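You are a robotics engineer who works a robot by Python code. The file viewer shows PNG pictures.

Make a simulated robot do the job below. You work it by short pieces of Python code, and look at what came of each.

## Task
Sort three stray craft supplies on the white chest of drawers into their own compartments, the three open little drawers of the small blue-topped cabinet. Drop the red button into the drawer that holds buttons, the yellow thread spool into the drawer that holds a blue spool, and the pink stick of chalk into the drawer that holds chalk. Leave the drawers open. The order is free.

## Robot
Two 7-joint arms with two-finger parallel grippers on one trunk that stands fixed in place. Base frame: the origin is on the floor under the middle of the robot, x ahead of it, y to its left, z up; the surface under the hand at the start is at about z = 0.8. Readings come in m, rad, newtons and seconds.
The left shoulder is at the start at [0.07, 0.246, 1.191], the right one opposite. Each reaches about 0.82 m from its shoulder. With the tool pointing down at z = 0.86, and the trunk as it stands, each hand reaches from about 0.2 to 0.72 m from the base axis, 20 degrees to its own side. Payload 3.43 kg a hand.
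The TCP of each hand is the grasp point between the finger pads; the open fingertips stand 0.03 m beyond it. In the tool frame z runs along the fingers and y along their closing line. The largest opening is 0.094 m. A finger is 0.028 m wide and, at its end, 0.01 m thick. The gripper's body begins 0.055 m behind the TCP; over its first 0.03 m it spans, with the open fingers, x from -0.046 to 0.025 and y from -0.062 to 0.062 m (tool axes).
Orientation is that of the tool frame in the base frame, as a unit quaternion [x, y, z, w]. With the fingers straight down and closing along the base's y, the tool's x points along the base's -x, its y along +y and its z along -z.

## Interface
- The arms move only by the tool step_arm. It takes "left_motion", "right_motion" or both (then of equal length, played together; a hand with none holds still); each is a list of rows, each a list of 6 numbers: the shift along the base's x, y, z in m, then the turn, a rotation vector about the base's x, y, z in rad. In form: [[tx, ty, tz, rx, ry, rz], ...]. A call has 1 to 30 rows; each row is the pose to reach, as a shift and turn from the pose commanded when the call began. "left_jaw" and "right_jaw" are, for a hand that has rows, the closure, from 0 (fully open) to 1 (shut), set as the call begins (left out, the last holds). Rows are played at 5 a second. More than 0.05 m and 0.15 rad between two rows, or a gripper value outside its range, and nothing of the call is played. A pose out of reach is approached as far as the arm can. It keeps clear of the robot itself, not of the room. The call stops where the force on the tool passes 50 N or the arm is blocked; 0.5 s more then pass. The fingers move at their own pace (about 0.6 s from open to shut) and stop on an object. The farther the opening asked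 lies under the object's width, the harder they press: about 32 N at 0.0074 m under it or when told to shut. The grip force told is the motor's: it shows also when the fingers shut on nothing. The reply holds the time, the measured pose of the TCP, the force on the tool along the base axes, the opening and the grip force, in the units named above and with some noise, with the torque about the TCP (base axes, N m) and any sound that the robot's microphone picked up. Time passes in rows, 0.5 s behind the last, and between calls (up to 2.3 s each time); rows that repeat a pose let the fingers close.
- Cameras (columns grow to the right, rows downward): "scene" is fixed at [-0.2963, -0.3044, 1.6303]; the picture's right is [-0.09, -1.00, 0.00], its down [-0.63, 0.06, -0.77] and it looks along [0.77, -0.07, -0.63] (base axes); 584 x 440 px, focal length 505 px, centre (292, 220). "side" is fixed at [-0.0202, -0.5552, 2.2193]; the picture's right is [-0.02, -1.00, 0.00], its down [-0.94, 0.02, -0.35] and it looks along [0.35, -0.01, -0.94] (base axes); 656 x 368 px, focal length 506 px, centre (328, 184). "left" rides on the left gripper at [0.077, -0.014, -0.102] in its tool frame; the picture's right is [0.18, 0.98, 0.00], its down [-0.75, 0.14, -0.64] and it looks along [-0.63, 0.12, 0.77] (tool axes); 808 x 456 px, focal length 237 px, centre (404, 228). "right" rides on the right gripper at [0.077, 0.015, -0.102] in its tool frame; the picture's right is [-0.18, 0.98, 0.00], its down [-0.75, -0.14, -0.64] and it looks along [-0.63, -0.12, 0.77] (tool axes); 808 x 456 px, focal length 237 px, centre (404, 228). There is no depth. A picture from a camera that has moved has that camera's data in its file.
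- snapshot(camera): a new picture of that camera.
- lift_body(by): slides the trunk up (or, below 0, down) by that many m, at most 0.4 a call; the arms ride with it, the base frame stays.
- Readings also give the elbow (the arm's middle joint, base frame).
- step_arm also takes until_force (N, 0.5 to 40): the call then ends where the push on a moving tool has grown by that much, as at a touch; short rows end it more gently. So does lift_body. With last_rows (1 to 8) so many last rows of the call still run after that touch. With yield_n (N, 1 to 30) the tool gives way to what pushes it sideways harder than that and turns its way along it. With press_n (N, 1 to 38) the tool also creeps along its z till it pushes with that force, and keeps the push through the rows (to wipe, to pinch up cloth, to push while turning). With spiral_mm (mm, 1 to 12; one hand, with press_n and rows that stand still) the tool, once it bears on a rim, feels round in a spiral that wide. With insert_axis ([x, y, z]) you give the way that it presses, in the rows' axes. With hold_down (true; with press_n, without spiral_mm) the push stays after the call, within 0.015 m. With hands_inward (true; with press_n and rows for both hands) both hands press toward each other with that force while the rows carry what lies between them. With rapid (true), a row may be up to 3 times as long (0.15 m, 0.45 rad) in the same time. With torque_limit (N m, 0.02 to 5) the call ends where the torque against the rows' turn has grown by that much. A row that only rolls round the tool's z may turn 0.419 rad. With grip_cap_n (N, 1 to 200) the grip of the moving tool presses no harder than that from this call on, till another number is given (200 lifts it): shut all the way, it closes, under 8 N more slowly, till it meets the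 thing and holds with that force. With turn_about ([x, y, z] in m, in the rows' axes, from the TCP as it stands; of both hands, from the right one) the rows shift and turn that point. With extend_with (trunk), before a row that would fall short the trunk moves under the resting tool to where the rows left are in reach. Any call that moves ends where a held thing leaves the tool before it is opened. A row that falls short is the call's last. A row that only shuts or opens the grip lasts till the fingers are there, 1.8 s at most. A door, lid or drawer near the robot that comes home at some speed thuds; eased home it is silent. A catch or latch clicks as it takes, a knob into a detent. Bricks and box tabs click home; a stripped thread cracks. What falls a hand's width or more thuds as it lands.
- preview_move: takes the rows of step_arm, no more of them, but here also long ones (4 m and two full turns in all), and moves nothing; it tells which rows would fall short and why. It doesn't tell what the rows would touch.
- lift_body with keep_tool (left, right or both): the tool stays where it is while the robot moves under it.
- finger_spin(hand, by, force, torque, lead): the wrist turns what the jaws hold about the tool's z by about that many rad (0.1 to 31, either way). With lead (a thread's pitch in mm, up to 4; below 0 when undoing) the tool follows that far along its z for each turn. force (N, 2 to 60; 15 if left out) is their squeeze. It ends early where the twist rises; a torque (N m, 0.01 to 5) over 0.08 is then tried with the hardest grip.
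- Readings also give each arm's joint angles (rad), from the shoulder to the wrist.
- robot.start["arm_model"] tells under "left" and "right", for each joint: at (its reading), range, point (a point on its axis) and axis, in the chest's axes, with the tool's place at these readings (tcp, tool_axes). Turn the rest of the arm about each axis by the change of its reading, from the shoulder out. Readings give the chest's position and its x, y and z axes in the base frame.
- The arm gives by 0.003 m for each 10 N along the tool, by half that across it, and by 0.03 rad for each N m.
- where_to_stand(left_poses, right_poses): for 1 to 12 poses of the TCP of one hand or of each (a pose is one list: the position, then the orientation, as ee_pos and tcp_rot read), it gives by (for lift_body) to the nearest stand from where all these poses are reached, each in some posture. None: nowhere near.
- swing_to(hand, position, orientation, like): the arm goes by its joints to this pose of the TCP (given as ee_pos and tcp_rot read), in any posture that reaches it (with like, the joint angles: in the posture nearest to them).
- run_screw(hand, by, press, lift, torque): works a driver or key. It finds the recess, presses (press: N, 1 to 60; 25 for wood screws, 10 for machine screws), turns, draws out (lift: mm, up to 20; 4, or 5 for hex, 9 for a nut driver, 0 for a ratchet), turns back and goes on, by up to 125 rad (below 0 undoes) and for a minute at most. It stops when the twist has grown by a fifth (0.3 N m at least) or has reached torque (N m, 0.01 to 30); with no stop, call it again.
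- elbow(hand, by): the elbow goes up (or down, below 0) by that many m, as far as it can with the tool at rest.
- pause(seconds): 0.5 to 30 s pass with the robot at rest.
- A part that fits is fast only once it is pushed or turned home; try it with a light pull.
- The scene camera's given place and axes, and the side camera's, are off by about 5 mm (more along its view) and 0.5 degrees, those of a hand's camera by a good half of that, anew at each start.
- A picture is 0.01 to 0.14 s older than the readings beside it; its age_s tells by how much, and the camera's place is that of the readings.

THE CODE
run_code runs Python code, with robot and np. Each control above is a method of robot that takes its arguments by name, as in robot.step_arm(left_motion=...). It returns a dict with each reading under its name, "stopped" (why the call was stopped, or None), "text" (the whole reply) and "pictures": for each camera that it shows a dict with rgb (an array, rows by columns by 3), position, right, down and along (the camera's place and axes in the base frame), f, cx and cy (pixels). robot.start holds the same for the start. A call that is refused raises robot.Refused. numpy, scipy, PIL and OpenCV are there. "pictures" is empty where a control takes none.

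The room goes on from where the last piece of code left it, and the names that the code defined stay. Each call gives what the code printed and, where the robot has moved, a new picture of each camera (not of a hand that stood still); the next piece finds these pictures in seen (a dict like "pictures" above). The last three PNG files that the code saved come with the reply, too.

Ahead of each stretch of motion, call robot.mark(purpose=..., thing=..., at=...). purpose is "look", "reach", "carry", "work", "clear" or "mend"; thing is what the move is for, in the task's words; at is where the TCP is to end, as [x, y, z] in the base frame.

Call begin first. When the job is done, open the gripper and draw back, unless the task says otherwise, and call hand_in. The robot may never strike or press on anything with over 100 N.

Request:
begin()

```text
The code runs in /workdir/runs/start0.
clock: 0.0
left_ee_pos: [0.3574, -0.0342, 1.2617]
left_tcp_rot: [-0.001, 1.0, 0.0, 0.001]
left_contact_force: [-0.9, -0.5, 0.4]
left_wrist_torque: [0.0, 0.01, 0.0]
left_gripper_width: 0.094
left_finger_force: 0.0
left_joint angles: [2.386, 0.237, 1.487, 1.599, 1.679, 2.046, -2.461]
left_elbow: [0.2696, 0.2862, 1.3999]
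right_ee_pos: [0.3185, -0.4919, 1.2861]
right_tcp_rot: [0.0, 1.0, 0.0, 0.0]
right_contact_force: [0.0, 0.3, 0.5]
right_wrist_torque: [0.0, 0.0, 0.01]
right_gripper_width: 0.0936
right_finger_force: 0.0
right_joint angles: [2.96, -0.216, -1.012, 1.733, 0.836, -1.81, -0.457]
right_elbow: [0.1368, -0.2079, 1.4692]
trunk travel left (down, up): [-0.771, 0.069]
chest position: [-0.0003, -0.0009, 1.1905]
chest axes: [[1.0, 0.0002, -0.0001], [-0.0002, 1.0, 0.0001], [0.0001, -0.0001, 1.0]]
at 0 s; pictures: scene, right, left, side
```

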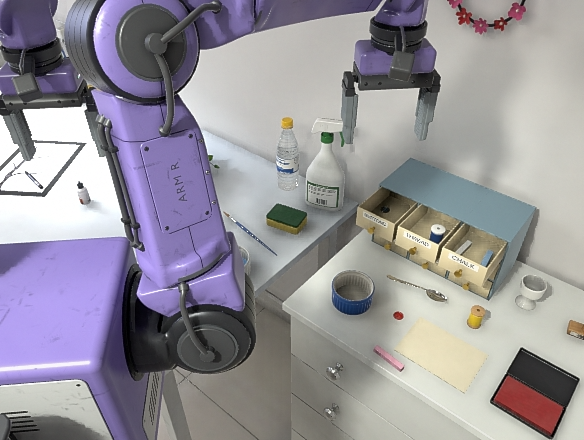

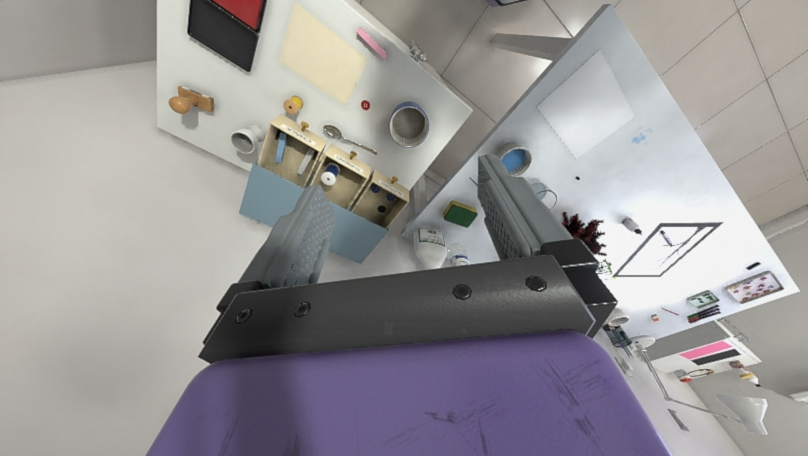

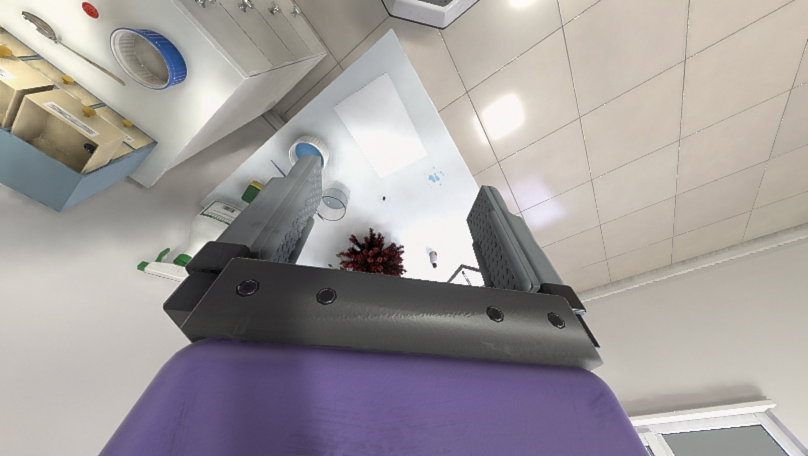

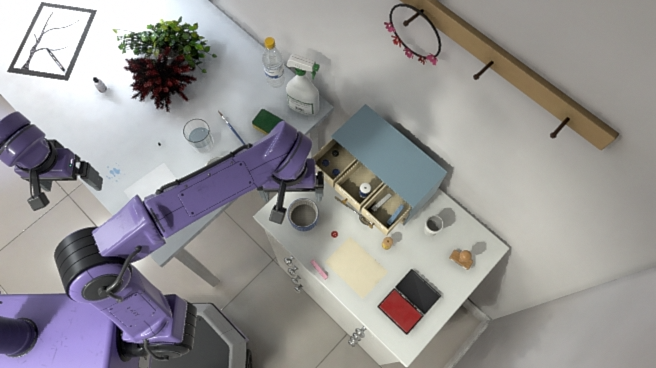

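```python
from PIL import Image
import cv2, json
P0 = robot.start["pictures"]
for k,p in P0.items():
    print(k, {a:(np.round(p[a],4).tolist() if a!='rgb' else p[a].shape) for a in p if not isinstance(p[a],str)})
def crop(p, box, s, name):
    im = Image.fromarray(np.asarray(p['rgb']).astype(np.uint8)).crop(box)
    im = im.resize((im.width*s, im.height*s), Image.BICUBIC)
    im.save(name)
crop(P0['scene'], (320,150,560,400), 5, 'a.png')
crop(P0['side'], (270,100,470,300), 6, 'b.png')
crop(P0['right'], (220,0,460,270), 5, 'c.png')
print(robot.start.keys())
print(robot.start['arm_model'])
```

```text
scene {'position': [-0.2963, -0.3044, 1.6303], 'right': [-0.0901, -0.9959, 0.0], 'down': [-0.6316, 0.0571, -0.7732], 'along': [0.77, -0.0697, -0.6342], 'f': 505.2, 'cx': 292.0, 'cy': 220.0, 'age_s': 0.104, 'rgb': (440, 584, 3)}
right {'position': [0.2413, -0.4766, 1.3872], 'right': [0.1844, 0.9829, -0.0028], 'down': [0.7537, -0.1395, 0.6422], 'along': [0.6308, -0.1205, -0.7665], 'f': 236.9, 'cx': 404.0, 'cy': 228.0, 'age_s': 0.033, 'rgb': (456, 808, 3)}
left {'position': [0.2802, -0.0486, 1.3632], 'right': [-0.1862, 0.9825, -0.0014], 'down': [0.753, 0.1436, 0.6421], 'along': [0.6311, 0.1185, -0.7667], 'f': 236.9, 'cx': 404.0, 'cy': 228.0, 'age_s': 0.027, 'rgb': (456, 808, 3)}
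side {'position': [-0.0202, -0.5552, 2.2193], 'right': [-0.0199, -0.9998, 0.0], 'down': [-0.9359, 0.0187, -0.3518], 'along': [0.3518, -0.007, -0.9361], 'f': 505.5, 'cx': 328.0, 'cy': 184.0, 'age_s': 0.081, 'rgb': (368, 656, 3)}
dict_keys(['stopped', 'text', 'clock', 'left_ee_pos', 'left_tcp_rot', 'left_contact_force', 'left_wrist_torque', 'left_gripper_width', 'left_finger_force', 'left_joint angles', 'left_elbow', 'right_ee_pos', 'right_tcp_rot', 'right_contact_force', 'right_wrist_torque', 'right_gripper_width', 'right_finger_force', 'right_joint angles', 'right_elbow', 'trunk travel left (down, up)', 'chest position', 'chest axes', 'pictures', 'arm_model'])
{'left': {'at': [2.38639, 0.23684, 1.48754, 1.59925, 1.67883, 2.04622, -2.46161], 'range': [[-1.15192, 2.96706], [-0.40143, 2.56563], [-2.56563, 2.56563], [0.03491, 2.51327], [-2.86234, 2.86234], [-2.86234, 2.86234], [-3.00197, 3.00197]], 'point': [[0.0699, 0.1772, 0.0001], [0.0699, 0.2464, 0.0], [0.1277, 0.2668, 0.0615], [0.2693, 0.2856, 0.2083], [0.3109, 0.1874, 0.2394], [0.3568, -0.0343, 0.2606], [0.3568, -0.0343, 0.2056]], 'axis': [[0.0, -1.0, 0.0001], [-0.7282, 0.0001, 0.6854], [-0.6663, -0.2347, -0.7078], [0.7123, 0.0808, -0.6973], [-0.2018, 0.975, -0.0932], [0.5443, 0.6735, 0.5001], [-0.0001, 0.0001, 1.0]], 'slides': [False, False, False, False, False, False, False], 'tcp': [0.3568, -0.0343, 0.0706], 'tool_axes': [[-1.0, -0.0002, -0.0001], [-0.0002, 1.0, -0.0001], [0.0001, -0.0001, -1.0]]}, 'right': {'at': [2.96008, -0.2166, -1.01212, 1.73294, 0.83514, -1.80921, -0.45815], 'range': [[-1.15192, 2.96706], [-0.40143, 2.56563], [-2.56563, 2.56563], [0.03491, 2.51327], [-2.86234, 2.86234], [-2.86234, 2.86234], [-3.00197, 3.00197]], 'point': [[0.0699, -0.1769, 0.0001], [0.0699, -0.2461, 0.0001], [0.0852, -0.2275,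 0.0835], [0.1373, -0.2084, 0.2807], [0.2007, -0.2973, 0.3015], [0.3186, -0.4911, 0.285], [0.3186, -0.4911, 0.23]], 'axis': [[0.0, -1.0, 0.0001], [0.9836, 0.0, -0.1804], [0.1762, 0.215, 0.9606], [0.8135, 0.5177, -0.2651], [0.5186, -0.852, -0.0724], [-0.3824, -0.7774, -0.4994], [-0.0001, -0.0009, -1.0]], 'slides': [False, False, False, False, False, False, False], 'tcp': [0.3186, -0.4912, 0.095], 'tool_axes': [[-1.0, -0.0008, 0.0001], [-0.0008, 1.0, -0.0009], [-0.0001, -0.0009, -1.0]]}}
at 0 s; pictures: a.png, b.png, c.png
```

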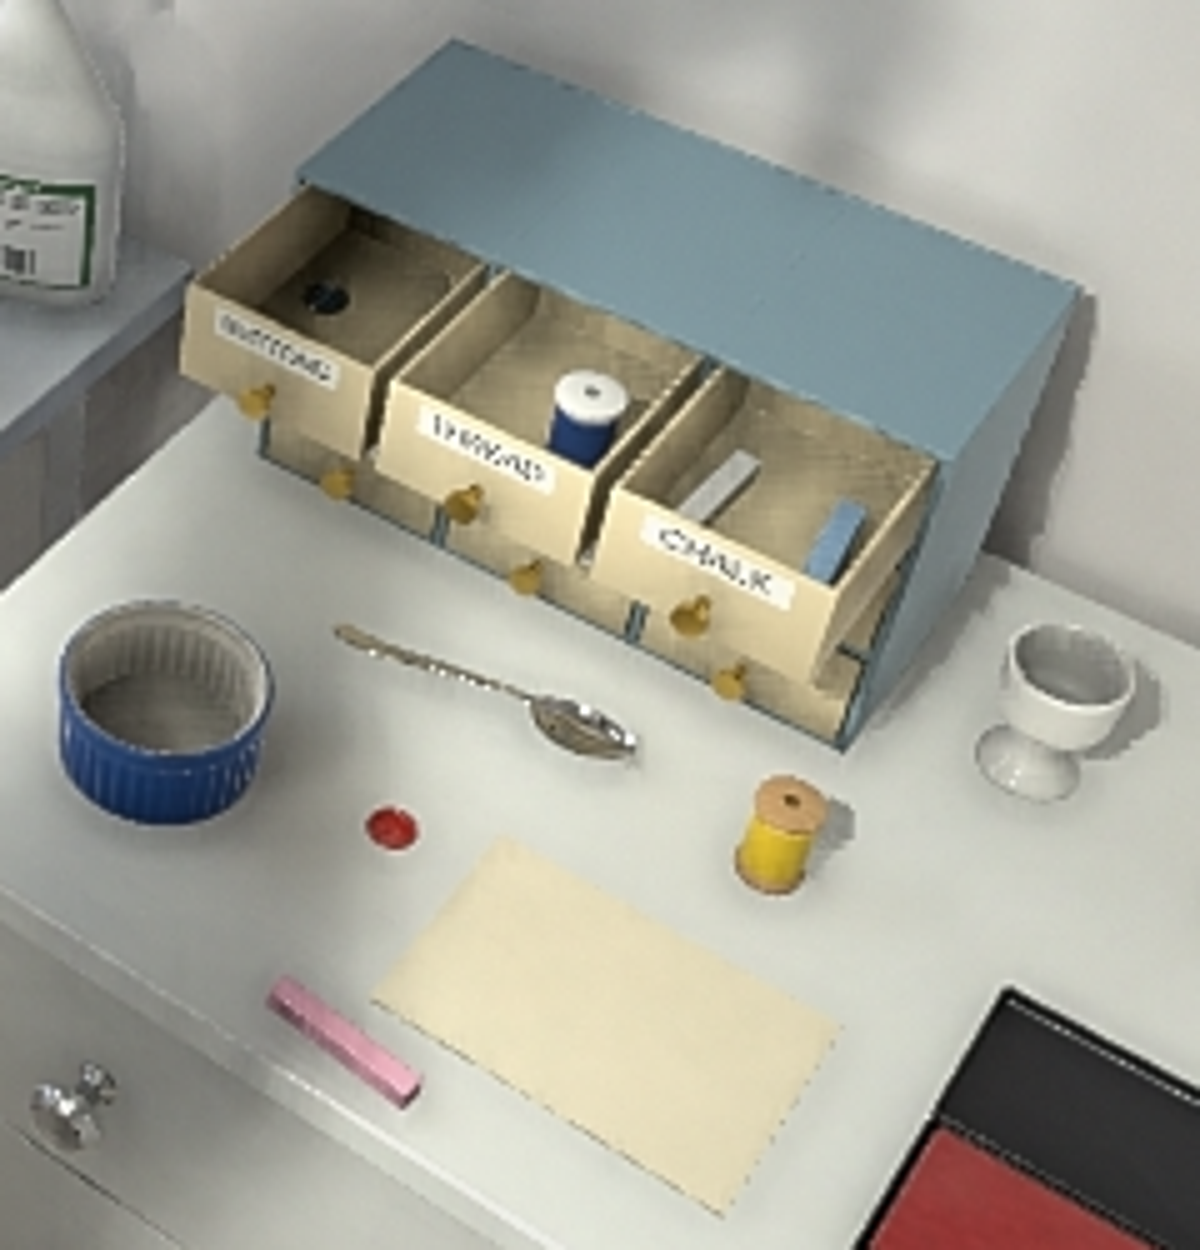

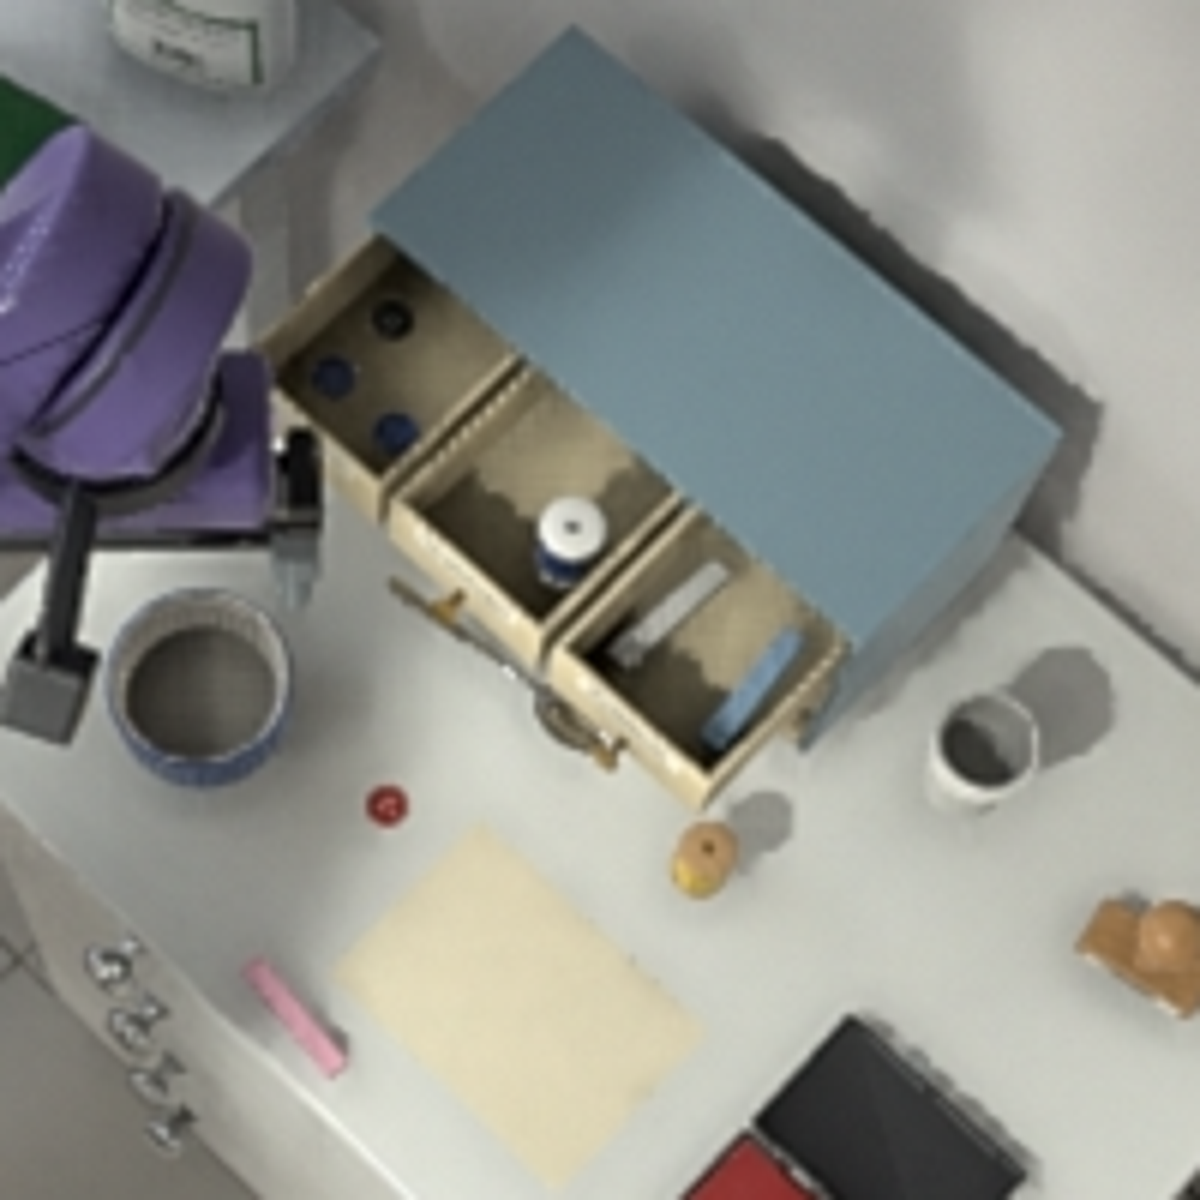

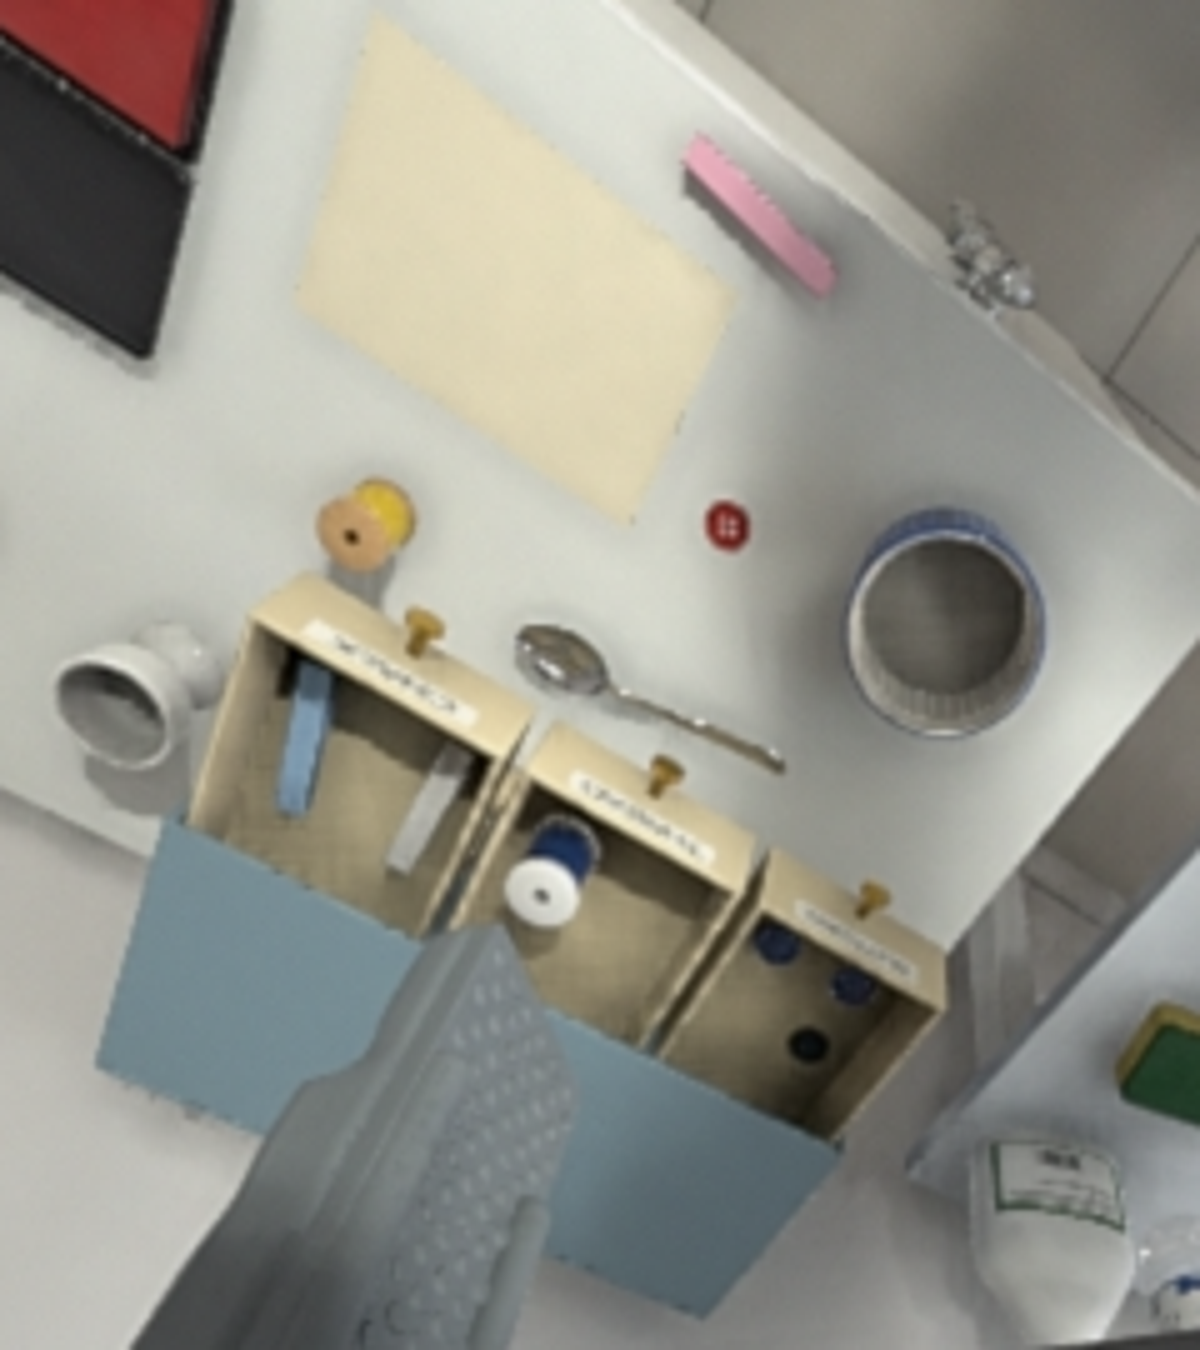

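```python
def ray(p,uv):
    d=np.array(p['along'])+np.array(p['right'])*(uv[0]-p['cx'])/p['f']+np.array(p['down'])*(uv[1]-p['cy'])/p['f']
    return np.array(p['position']), d/np.linalg.norm(d)
def proj(p,X):
    v=np.array(X)-np.array(p['position'])
    z=v@np.array(p['along'])
    return np.array([p['cx']+p['f']*(v@np.array(p['right']))/z, p['cy']+p['f']*(v@np.array(p['down']))/z])
def tri(obs):
    A=np.zeros((3,3));b=np.zeros(3)
    for p,uv in obs:
        o,d=ray(p,uv); M=np.eye(3)-np.outer(d,d); A+=M;b+=M@o
    X=np.linalg.solve(A,b)
    return X,[np.round(proj(p,X)-uv,1).tolist() for p,uv in obs]
def onz(p,uv,z):
    o,d=ray(p,uv); return o+d*(z-o[2])/d[2]
sc=lambda X,Y:(320+X/5,150+Y/5)
sd=lambda X,Y:(270+X/6,100+Y/6)
rt=lambda X,Y:(220+X/5,Y/5)
pts={
'button':((392,828),(387,805),(727,525)),
'spool_top':((791,801),(709,848),(351,537)),
'bluespool_top':((592,391),(572,526),(542,895)),
'chalk_c':((345,1037),(296,1016),(760,215)),
'paperA':((503,836),(482,819),(631,524)),
'paperB':((372,998),(332,972),(738,293)),
'paperC':((722,1214),(556,1195),(376,10)),
'paperD':((840,1029),(706,1030),(297,303)),
'cabFL':((297,176),(370,218),(843,1148)),
'cabFR':((948,461),(860,645),(172,818)),
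'cabBL':((455,40),(574,25),(706,1318)),
'cabBR':((1081,288),(1062,432),(97,1063)),
'blackbtn':((326,297),(392,319),(808,1045)),
'chFR':((836,594),(711,779),(251,615)),
'chFL':((615,484),(558,642),(505,762)),
'thFR':((597,477),(541,628),(526,770)),
'thFL':((392,378),(397,497),(738,895)),
'btFR':((374,369),(383,483),(760,908)),
'btFL':((190,283),None,(942,1010)),
'spoonend':((335,630),(390,583),(786,770)),
}
OBS={}
for k,(a,b,c) in pts.items():
    obs=[]
    if a: obs.append((P0['scene'],sc(*a)))
    if b: obs.append((P0['side'],sd(*b)))
    if c: obs.append((P0['right'],rt(*c)))
    OBS[k]={}
    if a: OBS[k]['scene']=sc(*a)
    if b: OBS[k]['side']=sd(*b)
    if c: OBS[k]['right']=rt(*c)
    X,r=tri(obs); print(k,np.round(X,4),r)
crop(P0['left'], (0,0,240,220), 5, 'c.png')
```

```text
button [ 0.3481 -0.5803  0.8335] [[0.9, 0.1], [-0.2, 0.3], [0.7, 0.5]]
spool_top [ 0.3168 -0.7249  0.8698] [[0.5, 0.6], [-0.6, -0.3], [-0.4, 0.3]]
bluespool_top [ 0.4292 -0.6589  0.9883] [[0.4, 0.9], [-0.8, 0.4], [-0.6, 1.7]]
chalk_c [ 0.2493 -0.537   0.8367] [[1.1, 0.1], [0.1, -0.0], [1.3, 0.1]]
paperA [ 0.3409 -0.6234  0.8316] [[0.4, 0.4], [-0.7, 0.3], [-0.4, 1.0]]
paperB [ 0.2708 -0.5533  0.8292] [[1.0, 0.1], [-0.1, 0.0], [0.8, 0.2]]
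paperC [ 0.1698 -0.6533  0.8283] [[0.6, 0.4], [0.1, -0.9], [0.3, -1.3]]
paperD [ 0.2417 -0.7245  0.8278] [[0.2, 0.4], [-0.3, -0.3], [-0.3, -0.1]]
cabFL [ 0.5752 -0.575   0.9905] [[0.7, 2.0], [-0.7, 1.1], [0.1, 3.2]]
cabFR [ 0.3742 -0.7786  0.9895] [[0.1, 1.5], [-1.0, -0.3], [-1.5, 1.4]]
cabBL [ 0.673  -0.6707  0.9907] [[0.0, 2.6], [-0.8, 0.6], [-0.7, 3.0]]
cabBR [ 0.4691 -0.8749  0.9901] [[-0.6, 2.2], [-0.8, -0.0], [-1.8, 2.1]]
blackbtn [ 0.5438 -0.5854  0.9497] [[0.7, 1.2], [-0.4, 1.0], [0.5, 2.4]]
chFR [ 0.3165 -0.7133  0.9847] [[0.3, 0.5], [-0.5, 0.2], [-0.3, 1.0]]
chFL [ 0.3771 -0.6511  0.988 ] [[0.3, 0.6], [-0.6, 0.3], [-0.4, 1.2]]
thFR [ 0.3821 -0.6449  0.9881] [[-0.1, 0.4], [-0.3, 0.8], [-0.2, 1.7]]
thFL [ 0.4427 -0.5839  0.9898] [[1.2, 0.8], [-0.7, 0.7], [0.6, 1.9]]
btFR [ 0.4497 -0.5781  0.989 ] [[0.9, 0.8], [-0.7, 0.7], [0.2, 1.8]]
btFL [ 0.4975 -0.5139  1.0004] [[1.5, 0.4], [1.6, 0.4]]
spoonend [ 0.4581 -0.5837  0.8338] [[1.0, 0.4], [-0.5, 0.4], [0.5, 0.9]]
at 0 s; pictures: c.png
```

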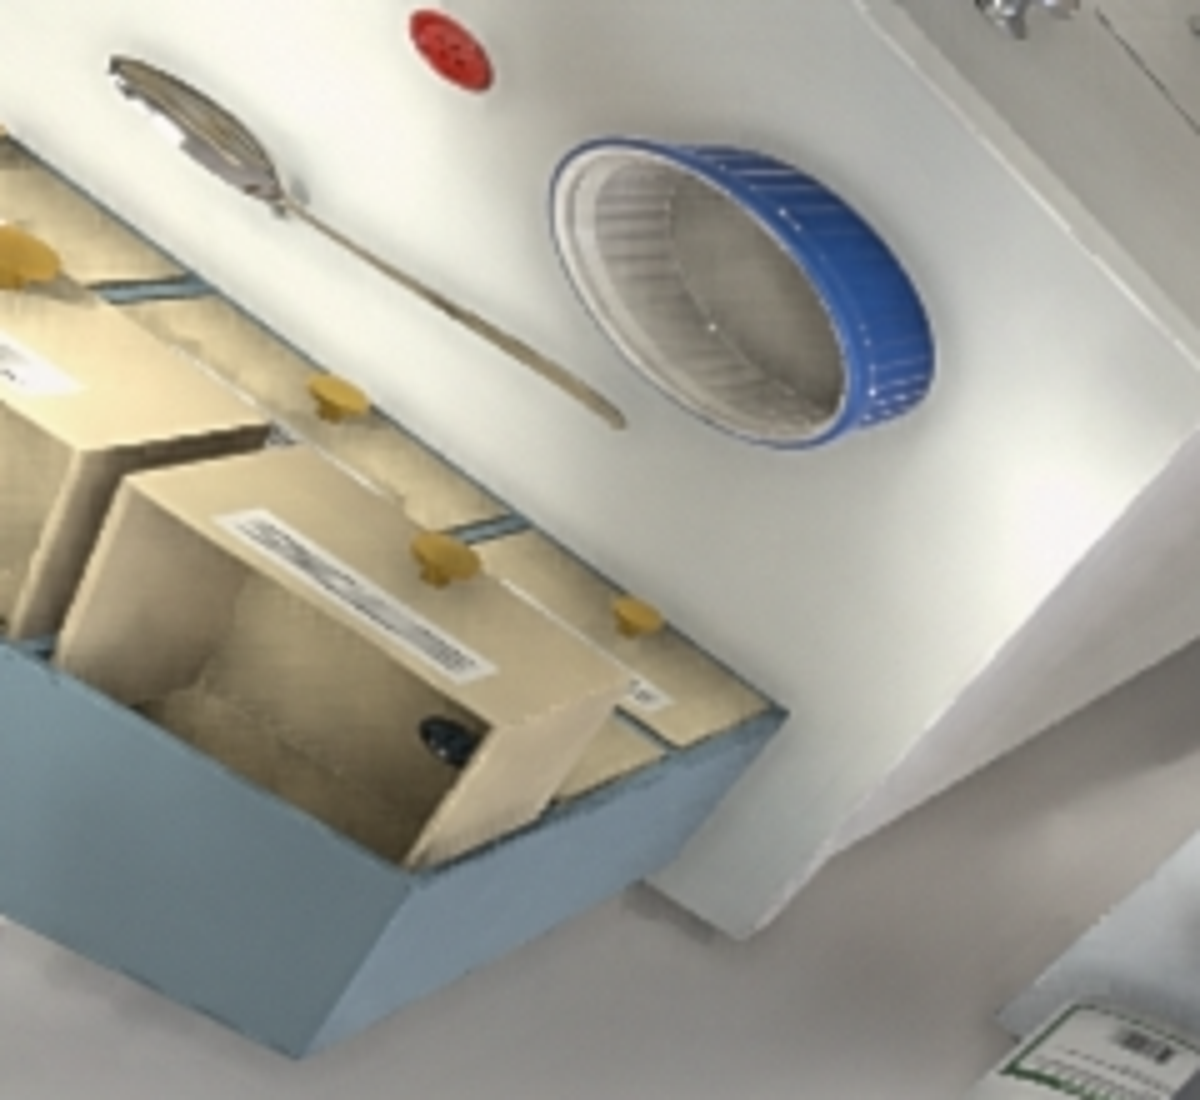

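```python
def snap(cam,n=1):
    ps=[robot.snapshot(camera=cam)['pictures'][cam] for i in range(n)]
    p=dict(ps[-1])
    p['rgb']=np.mean([np.asarray(q['rgb'],float) for q in ps],0)
    for k in ['position','right','down','along']:
        p[k]=np.mean([np.asarray(q[k],float) for q in ps],0)
    return p
A0={c:snap(c,4) for c in ['scene','side','right','left']}
crop(A0['scene'], (320,0,470,160), 7, 'a.png')
crop(A0['side'], (0,100,130,220), 8, 'b.png')
crop(A0['side'], (240,110,350,235), 8, 'c.png')
```

```text
at 0 s; pictures: a.png, b.png, c.png
```

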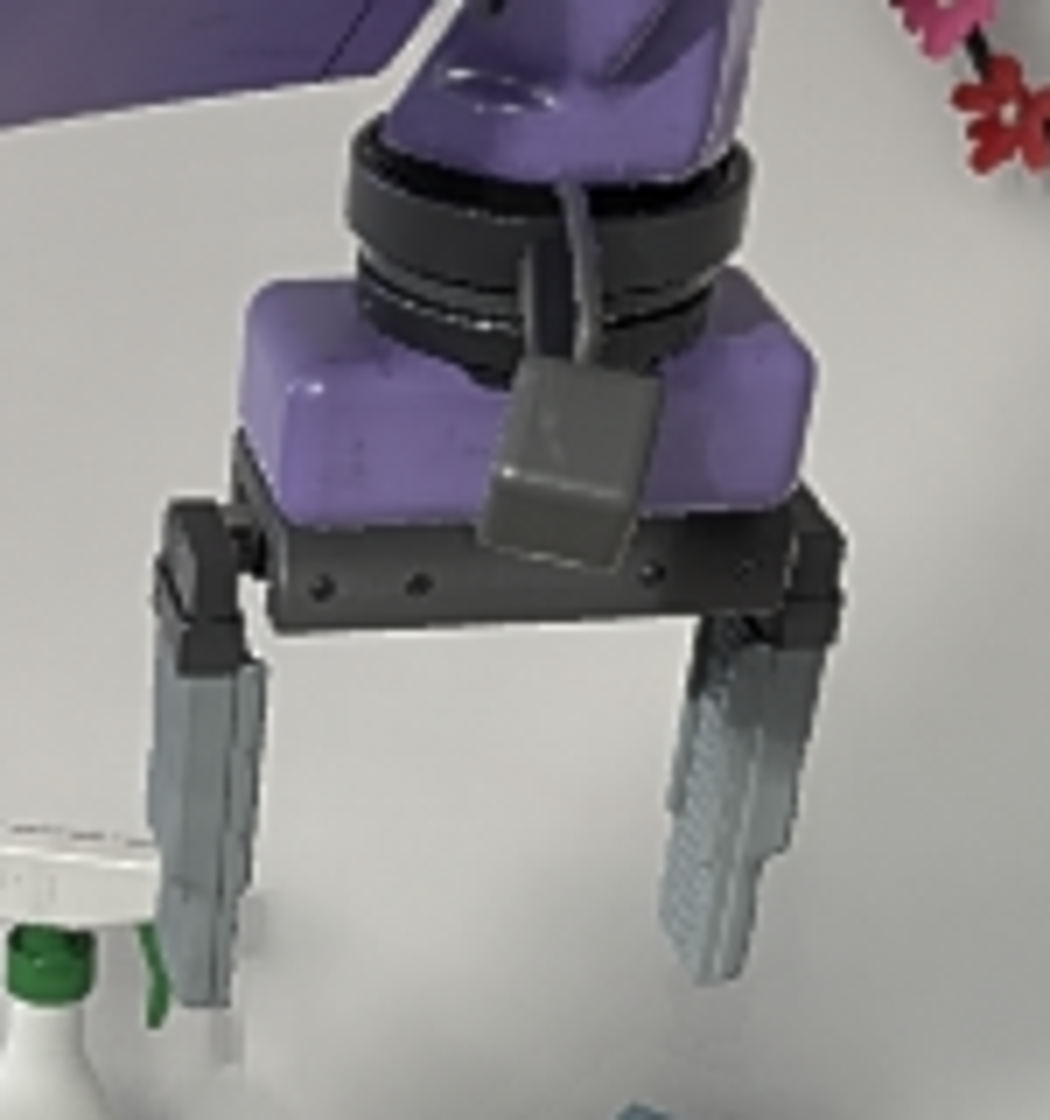

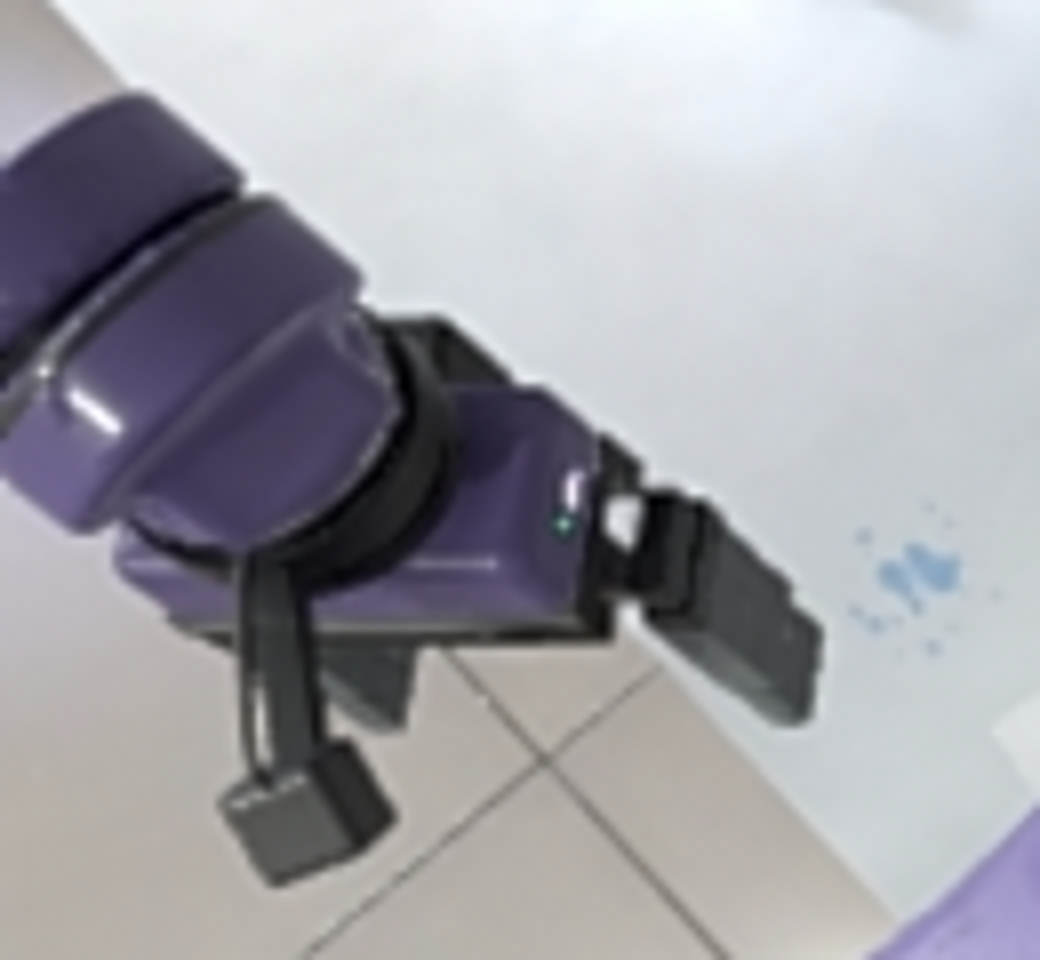

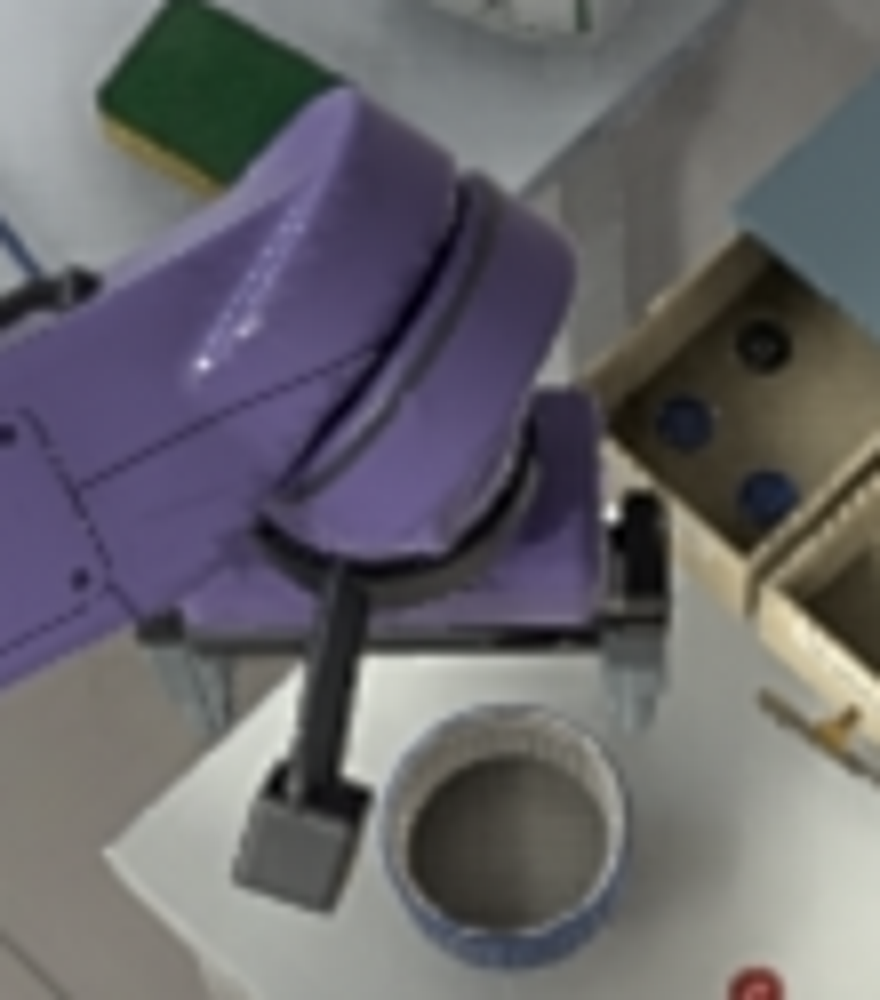

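```python
from scipy.spatial.transform import Rotation as Rot
from scipy.optimize import least_squares
lf=lambda X,Y:(X/5,Y/5)
OBS['button']['left']=lf(451,51)
OBS['cabFL']['left']=lf(414,882)
OBS['cabBL']['left']=lf(297,1059)
OBS['spoonend']['left']=lf(624,426)
OBS['btFL']['left']=lf(498,727)
OBS['btFR']['left']=lf(127,477)
OBS['thFL']['left']=lf(80,450)
def adj(p,x):
    q=dict(p); R=Rot.from_rotvec(x[3:]).as_matrix()
    q['position']=np.array(p['position'])+x[:3]
    for k in ['right','down','along']: q[k]=R@np.array(p[k])
    return q
cams=['scene','side','right','left']; names=list(OBS)
X0=np.array([tri([(A0[c],uv) for c,uv in OBS[k].items()])[0] for k in names])
def res(v):
    C={c:adj(A0[c],v[6*i:6*i+6]) for i,c in enumerate(cams)}
    X=v[24:].reshape(-1,3); r=[]
    for j,k in enumerate(names):
        for c,uv in OBS[k].items(): r+=list((proj(C[c],X[j])-uv)/0.5)
    for i,c in enumerate(cams):
        s=1 if i<2 else 0.55
        r+=list(v[6*i:6*i+3]/(0.004*s))+list(v[6*i+3:6*i+6]/(0.006*s))
    for grp in (['paperA','paperB','paperC','paperD'],['cabFL','cabFR','cabBL','cabBR'],['chFR','chFL','thFR','thFL','btFR','btFL']):
        z=np.array([X[names.index(k),2] for k in grp]); r+=list((z-z.mean())/0.0005)
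    return np.array(r)
s=least_squares(res,np.r_[np.zeros(24),X0.ravel()],loss='soft_l1')
print(np.round(s.x[:24].reshape(4,6),4), np.sqrt(np.mean(s.fun**2)))
CADJ={c:s.x[6*i:6*i+6] for i,c in enumerate(cams)}
C0={c:adj(A0[c],CADJ[c]) for c in cams}
XX={k:s.x[24:].reshape(-1,3)[j] for j,k in enumerate(names)}
U=np.array([1,1,0])/2**.5; W=np.array([1,-1,0])/2**.5
uw=lambda X:np.round([X@U,X@W,X[2]],4)
xyz=lambda u,w,z:u*U+w*W+np.array([0,0,z])
for k in names: print(k,np.round(XX[k],4),uw(XX[k]))
crop(A0['right'], (210,140,630,330), 3, 'a.png')
crop(A0['right'], (270,15,400,125), 9, 'b.png')
crop(A0['scene'], (365,295,495,380), 9, 'c.png')
```

```text
[[ 0.0002 -0.0027 -0.0009  0.0018  0.01    0.0008]
 [-0.0018 -0.0003  0.0005 -0.0032 -0.0001  0.0043]
 [-0.0001  0.0011  0.0012  0.0007 -0.0045 -0.003 ]
 [ 0.0006 -0.0003 -0.001   0.001   0.0045  0.0008]] 0.4814894964600105
button [ 0.3543 -0.585   0.8082] [-0.1631  0.6642  0.8082]
spool_top [ 0.3209 -0.7323  0.8498] [-0.2909  0.7447  0.8498]
bluespool_top [ 0.4363 -0.6649  0.9702] [-0.1617  0.7787  0.9702]
chalk_c [ 0.2515 -0.54    0.8161] [-0.204   0.5597  0.8161]
paperA [ 0.346  -0.629   0.8084] [-0.2001  0.6895  0.8084]
paperB [ 0.2735 -0.5567  0.8083] [-0.2002  0.587   0.8083]
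paperC [ 0.1705 -0.6591  0.8084] [-0.3455  0.5866  0.8084]
paperD [ 0.2435 -0.7315  0.8083] [-0.3451  0.6895  0.8083]
cabFL [ 0.5848 -0.5781  0.9748] [0.0048 0.8223 0.9748]
cabFR [ 0.3785 -0.7857  0.975 ] [-0.288   0.8232  0.975 ]
cabBL [ 0.6835 -0.6759  0.9751] [0.0054 0.9613 0.9751]
cabBR [ 0.4753 -0.8841  0.9751] [-0.2891  0.9612  0.9751]
blackbtn [ 0.5542 -0.5896  0.9297] [-0.0251  0.8088  0.9297]
chFR [ 0.3191 -0.7194  0.9704] [-0.2831  0.7343  0.9704]
chFL [ 0.3827 -0.6569  0.9704] [-0.1938  0.7351  0.9704]
thFR [ 0.3874 -0.6507  0.9704] [-0.1862  0.734   0.9704]
thFL [ 0.4504 -0.5884  0.9705] [-0.0976  0.7345  0.9705]
btFR [ 0.457  -0.5818  0.9704] [-0.0883  0.7345  0.9704]
btFL [ 0.5191 -0.5192  0.9705] [-1.000e-04  7.342e-01  9.705e-01]
spoonend [ 0.4686 -0.5886  0.8073] [-0.0849  0.7476  0.8073]
at 0 s; pictures: a.png, b.png, c.png
```

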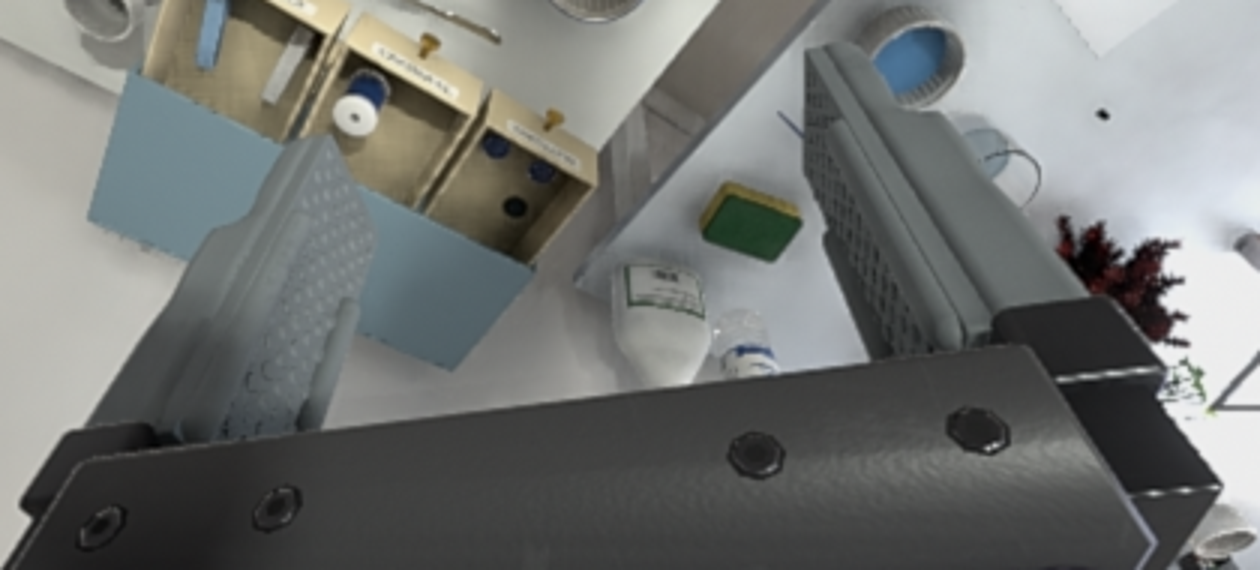

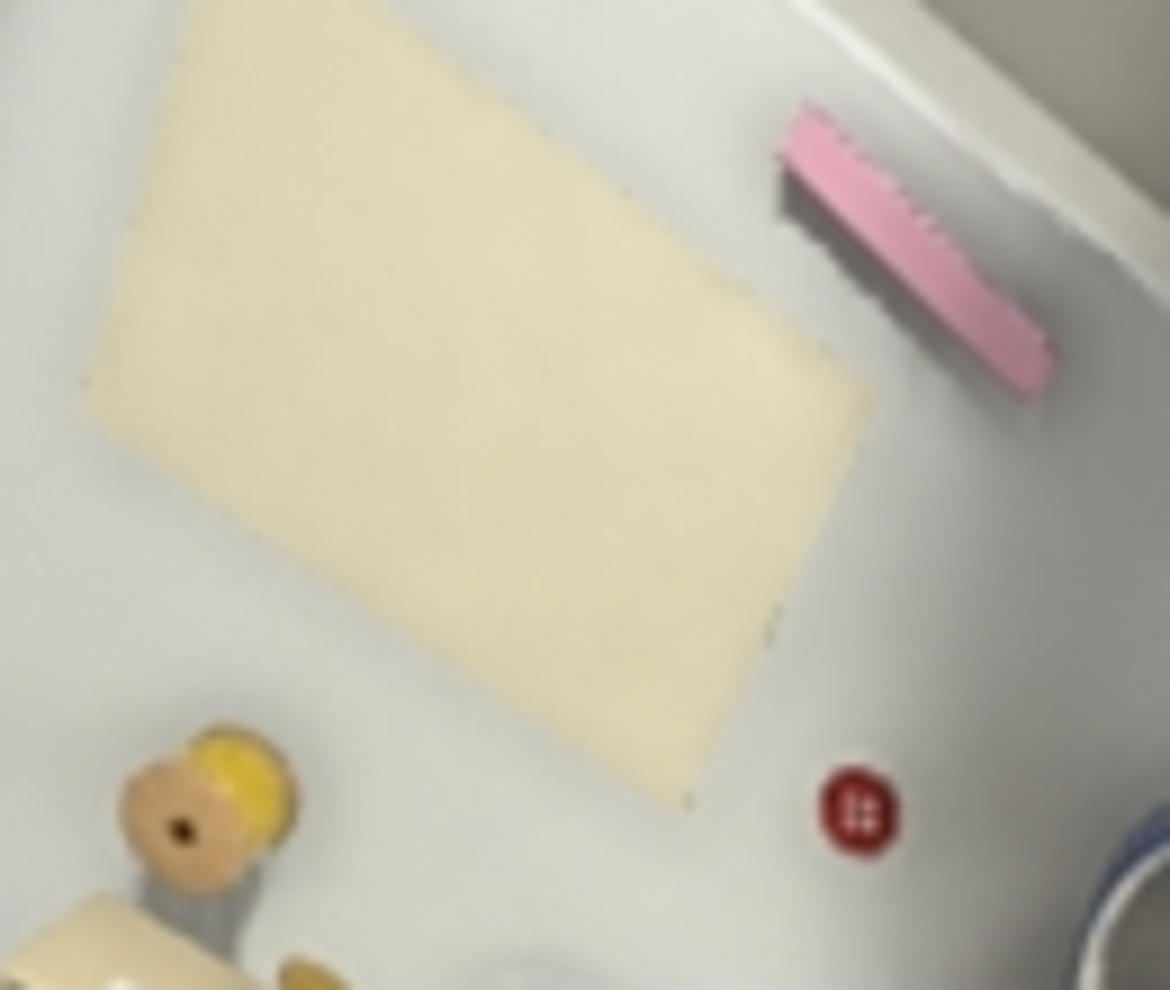

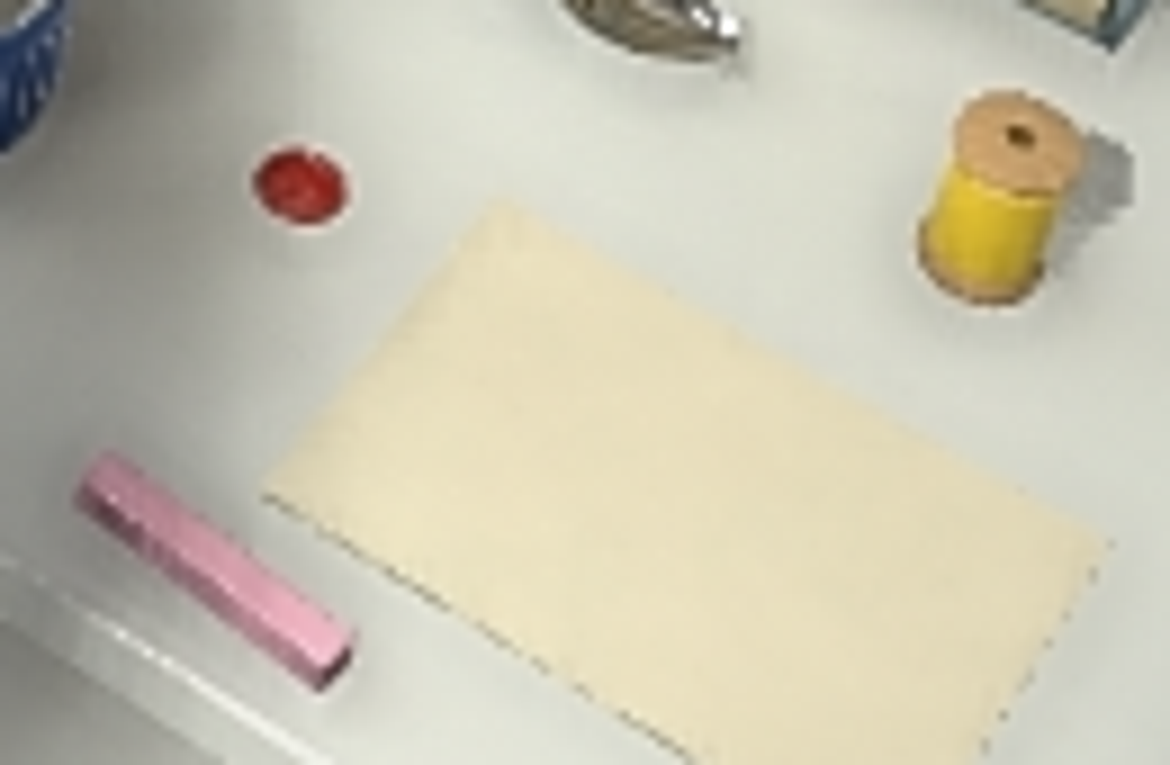

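```python
r9=lambda X,Y:(270+X/9,15+Y/9); s9=lambda X,Y:(365+X/9,295+Y/9)
a=onz(C0['right'],r9(778,155),.819); b=onz(C0['right'],r9(1033,403),.819)
print(a,b,np.linalg.norm(b-a),np.degrees(np.arctan2(*(b-a)[[1,0]])))
a=onz(C0['scene'],s9(352,636),.819); b=onz(C0['scene'],s9(110,451),.819); c=onz(C0['scene'],s9(324,668),.819)
print(a,b,np.linalg.norm(b-a),np.degrees(np.arctan2(*(b-a)[[1,0]])),np.linalg.norm(c-a),(b+c)/2)
# finger outline
R0=Rot.from_quat(robot.start['right_tcp_rot']); p0=np.array(robot.start['right_ee_pos'])
for (X,Y),yy in [((318,137),-.047),((330,137),-.047),((372,210),-.047),((377,245),-.047),((355,295),-.047),((297,210),-.047),((808,50),.047),((806,170),.047),((822,47),.047)]:
    o,d=ray(A0['right'],(210+X/3,140+Y/3)); o=R0.inv().apply(o-p0); d=R0.inv().apply(d)
    print(np.round(o+d*(yy-o[1])/d[1],4))
RD=Rot.from_quat([0,1,0,0])
def ori(yaw,tilt=0):
    # fingers lean toward the horizontal direction yaw (deg) by tilt (deg)
    return Rot.from_euler('z',yaw,degrees=True)*Rot.from_euler('y',-tilt,degrees=True)*RD
print(ori(0,45).apply([0,0,1]))
pose=lambda p,R:list(map(float,p))+list(map(float,R.as_quat()))
L=[pose([.2515,-.54,.838],ori(37)),pose(xyz(-.238,.778,.97),ori(-45)),pose([.354,-.585,.836],ori(-45)),pose(xyz(-.044,.778,.97),ori(-45)),pose([.31,-.732,.848],ori(0,45)),pose([.31,-.74,.848],ori(45,40)),pose(xyz(-.13,.778,.98),ori(45,35)),pose(xyz(-.13,.778,1.05),ori(45,35))]
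for l in L: print(robot.where_to_stand(right_poses=[l])['text'])
print(robot.where_to_stand(right_poses=L)['text'])
```

```text
[ 0.23067548 -0.56397334  0.819     ] [ 0.28114444 -0.52236146  0.819     ] 0.06541150511724918 39.50573482216149
[ 0.22912697 -0.56261251  0.819     ] [ 0.27881836 -0.52287522  0.819     ] 0.06362614804298646 38.64868632572449 0.010360305518070712 [ 0.2505006  -0.53889955  0.819     ]
[ 0.0194 -0.047   0.0179]
[ 0.0168 -0.047   0.0224]
[-0.0036 -0.047   0.0256]
[-0.0096 -0.047   0.0207]
[-0.0083 -0.047   0.0032]
[ 0.0155 -0.047  -0.0005]
[0.0146 0.047  0.029 ]
[-0.0127  0.047   0.029 ]
[0.0194 0.047  0.0191]
[ 0.70710678  0.         -0.70710678]
by: 0.0
by: 0.0
by: 0.0
by: 0.0
by: -0.2
by: None
by: 0.0
by: 0.0
by: None
at 0 s; pictures: scene, side
```

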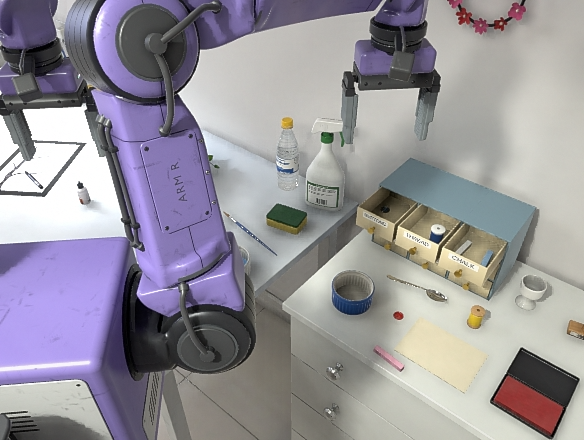

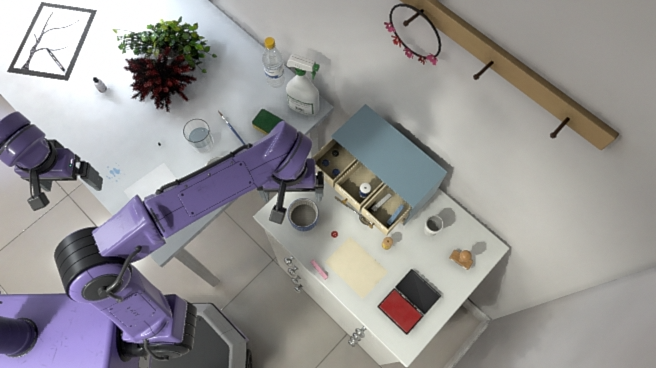

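```python
cmd={'p':p0.copy(),'R':R0}
def row(p,R): return list(map(float,np.array(p)-cmd['p']))+list(map(float,(R*cmd['R'].inv()).as_rotvec()))
def prev(ws): 
    r=robot.preview_move(right_motion=[row(p,R) for p,R in ws]); return r['text']
base=[([.2515,-.54,.92],ori(39)),([.2515,-.54,.835],ori(39)),([.27,-.58,1.0],ori(10)),(xyz(-.238,.778,1.03),ori(-45)),(xyz(-.238,.778,.97),ori(-45)),(xyz(-.238,.778,1.03),ori(-45)),([.34,-.57,1.02],ori(-45)),([.354,-.585,.835],ori(-45)),([.354,-.585,1.02],ori(-45)),(xyz(-.044,.778,1.03),ori(-45)),(xyz(-.044,.778,.97),ori(-45)),(xyz(-.044,.778,1.03),ori(-45))]
print(prev(base))
for yaw,tilt,y2 in [(0,45,0),(0,45,45),(-20,45,-20),(-45,50,-45),(15,42,30)]:
    R=ori(yaw,tilt); z=R.apply([0,0,1]); G=np.array([.321,-.732,.845]); h=np.array([z[0],z[1],0]);h/=np.linalg.norm(h)
    T=G-.015*z; R2=ori(y2,tilt); T2=xyz(-.125,.78,.97)-.015*R2.apply([0,0,1])
    print(yaw,tilt,y2,prev(base+[(T-.07*h+[0,0,.15],R),(T-.06*h+[0,0,.02],R),(T,R),(T-.06*h+[0,0,.03],R),(T-.06*h+[0,0,.2],R),(T2+[0,0,.07],R2),(T2,R2)]))
```

```text
every row is in reach
0 45 0 every row is in reach
0 45 45 every row is in reach
-20 45 -20 every row is in reach
-45 50 -45 every row is in reach
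15 42 30 every row is in reach
at 0 s; pictures: scene, side
```

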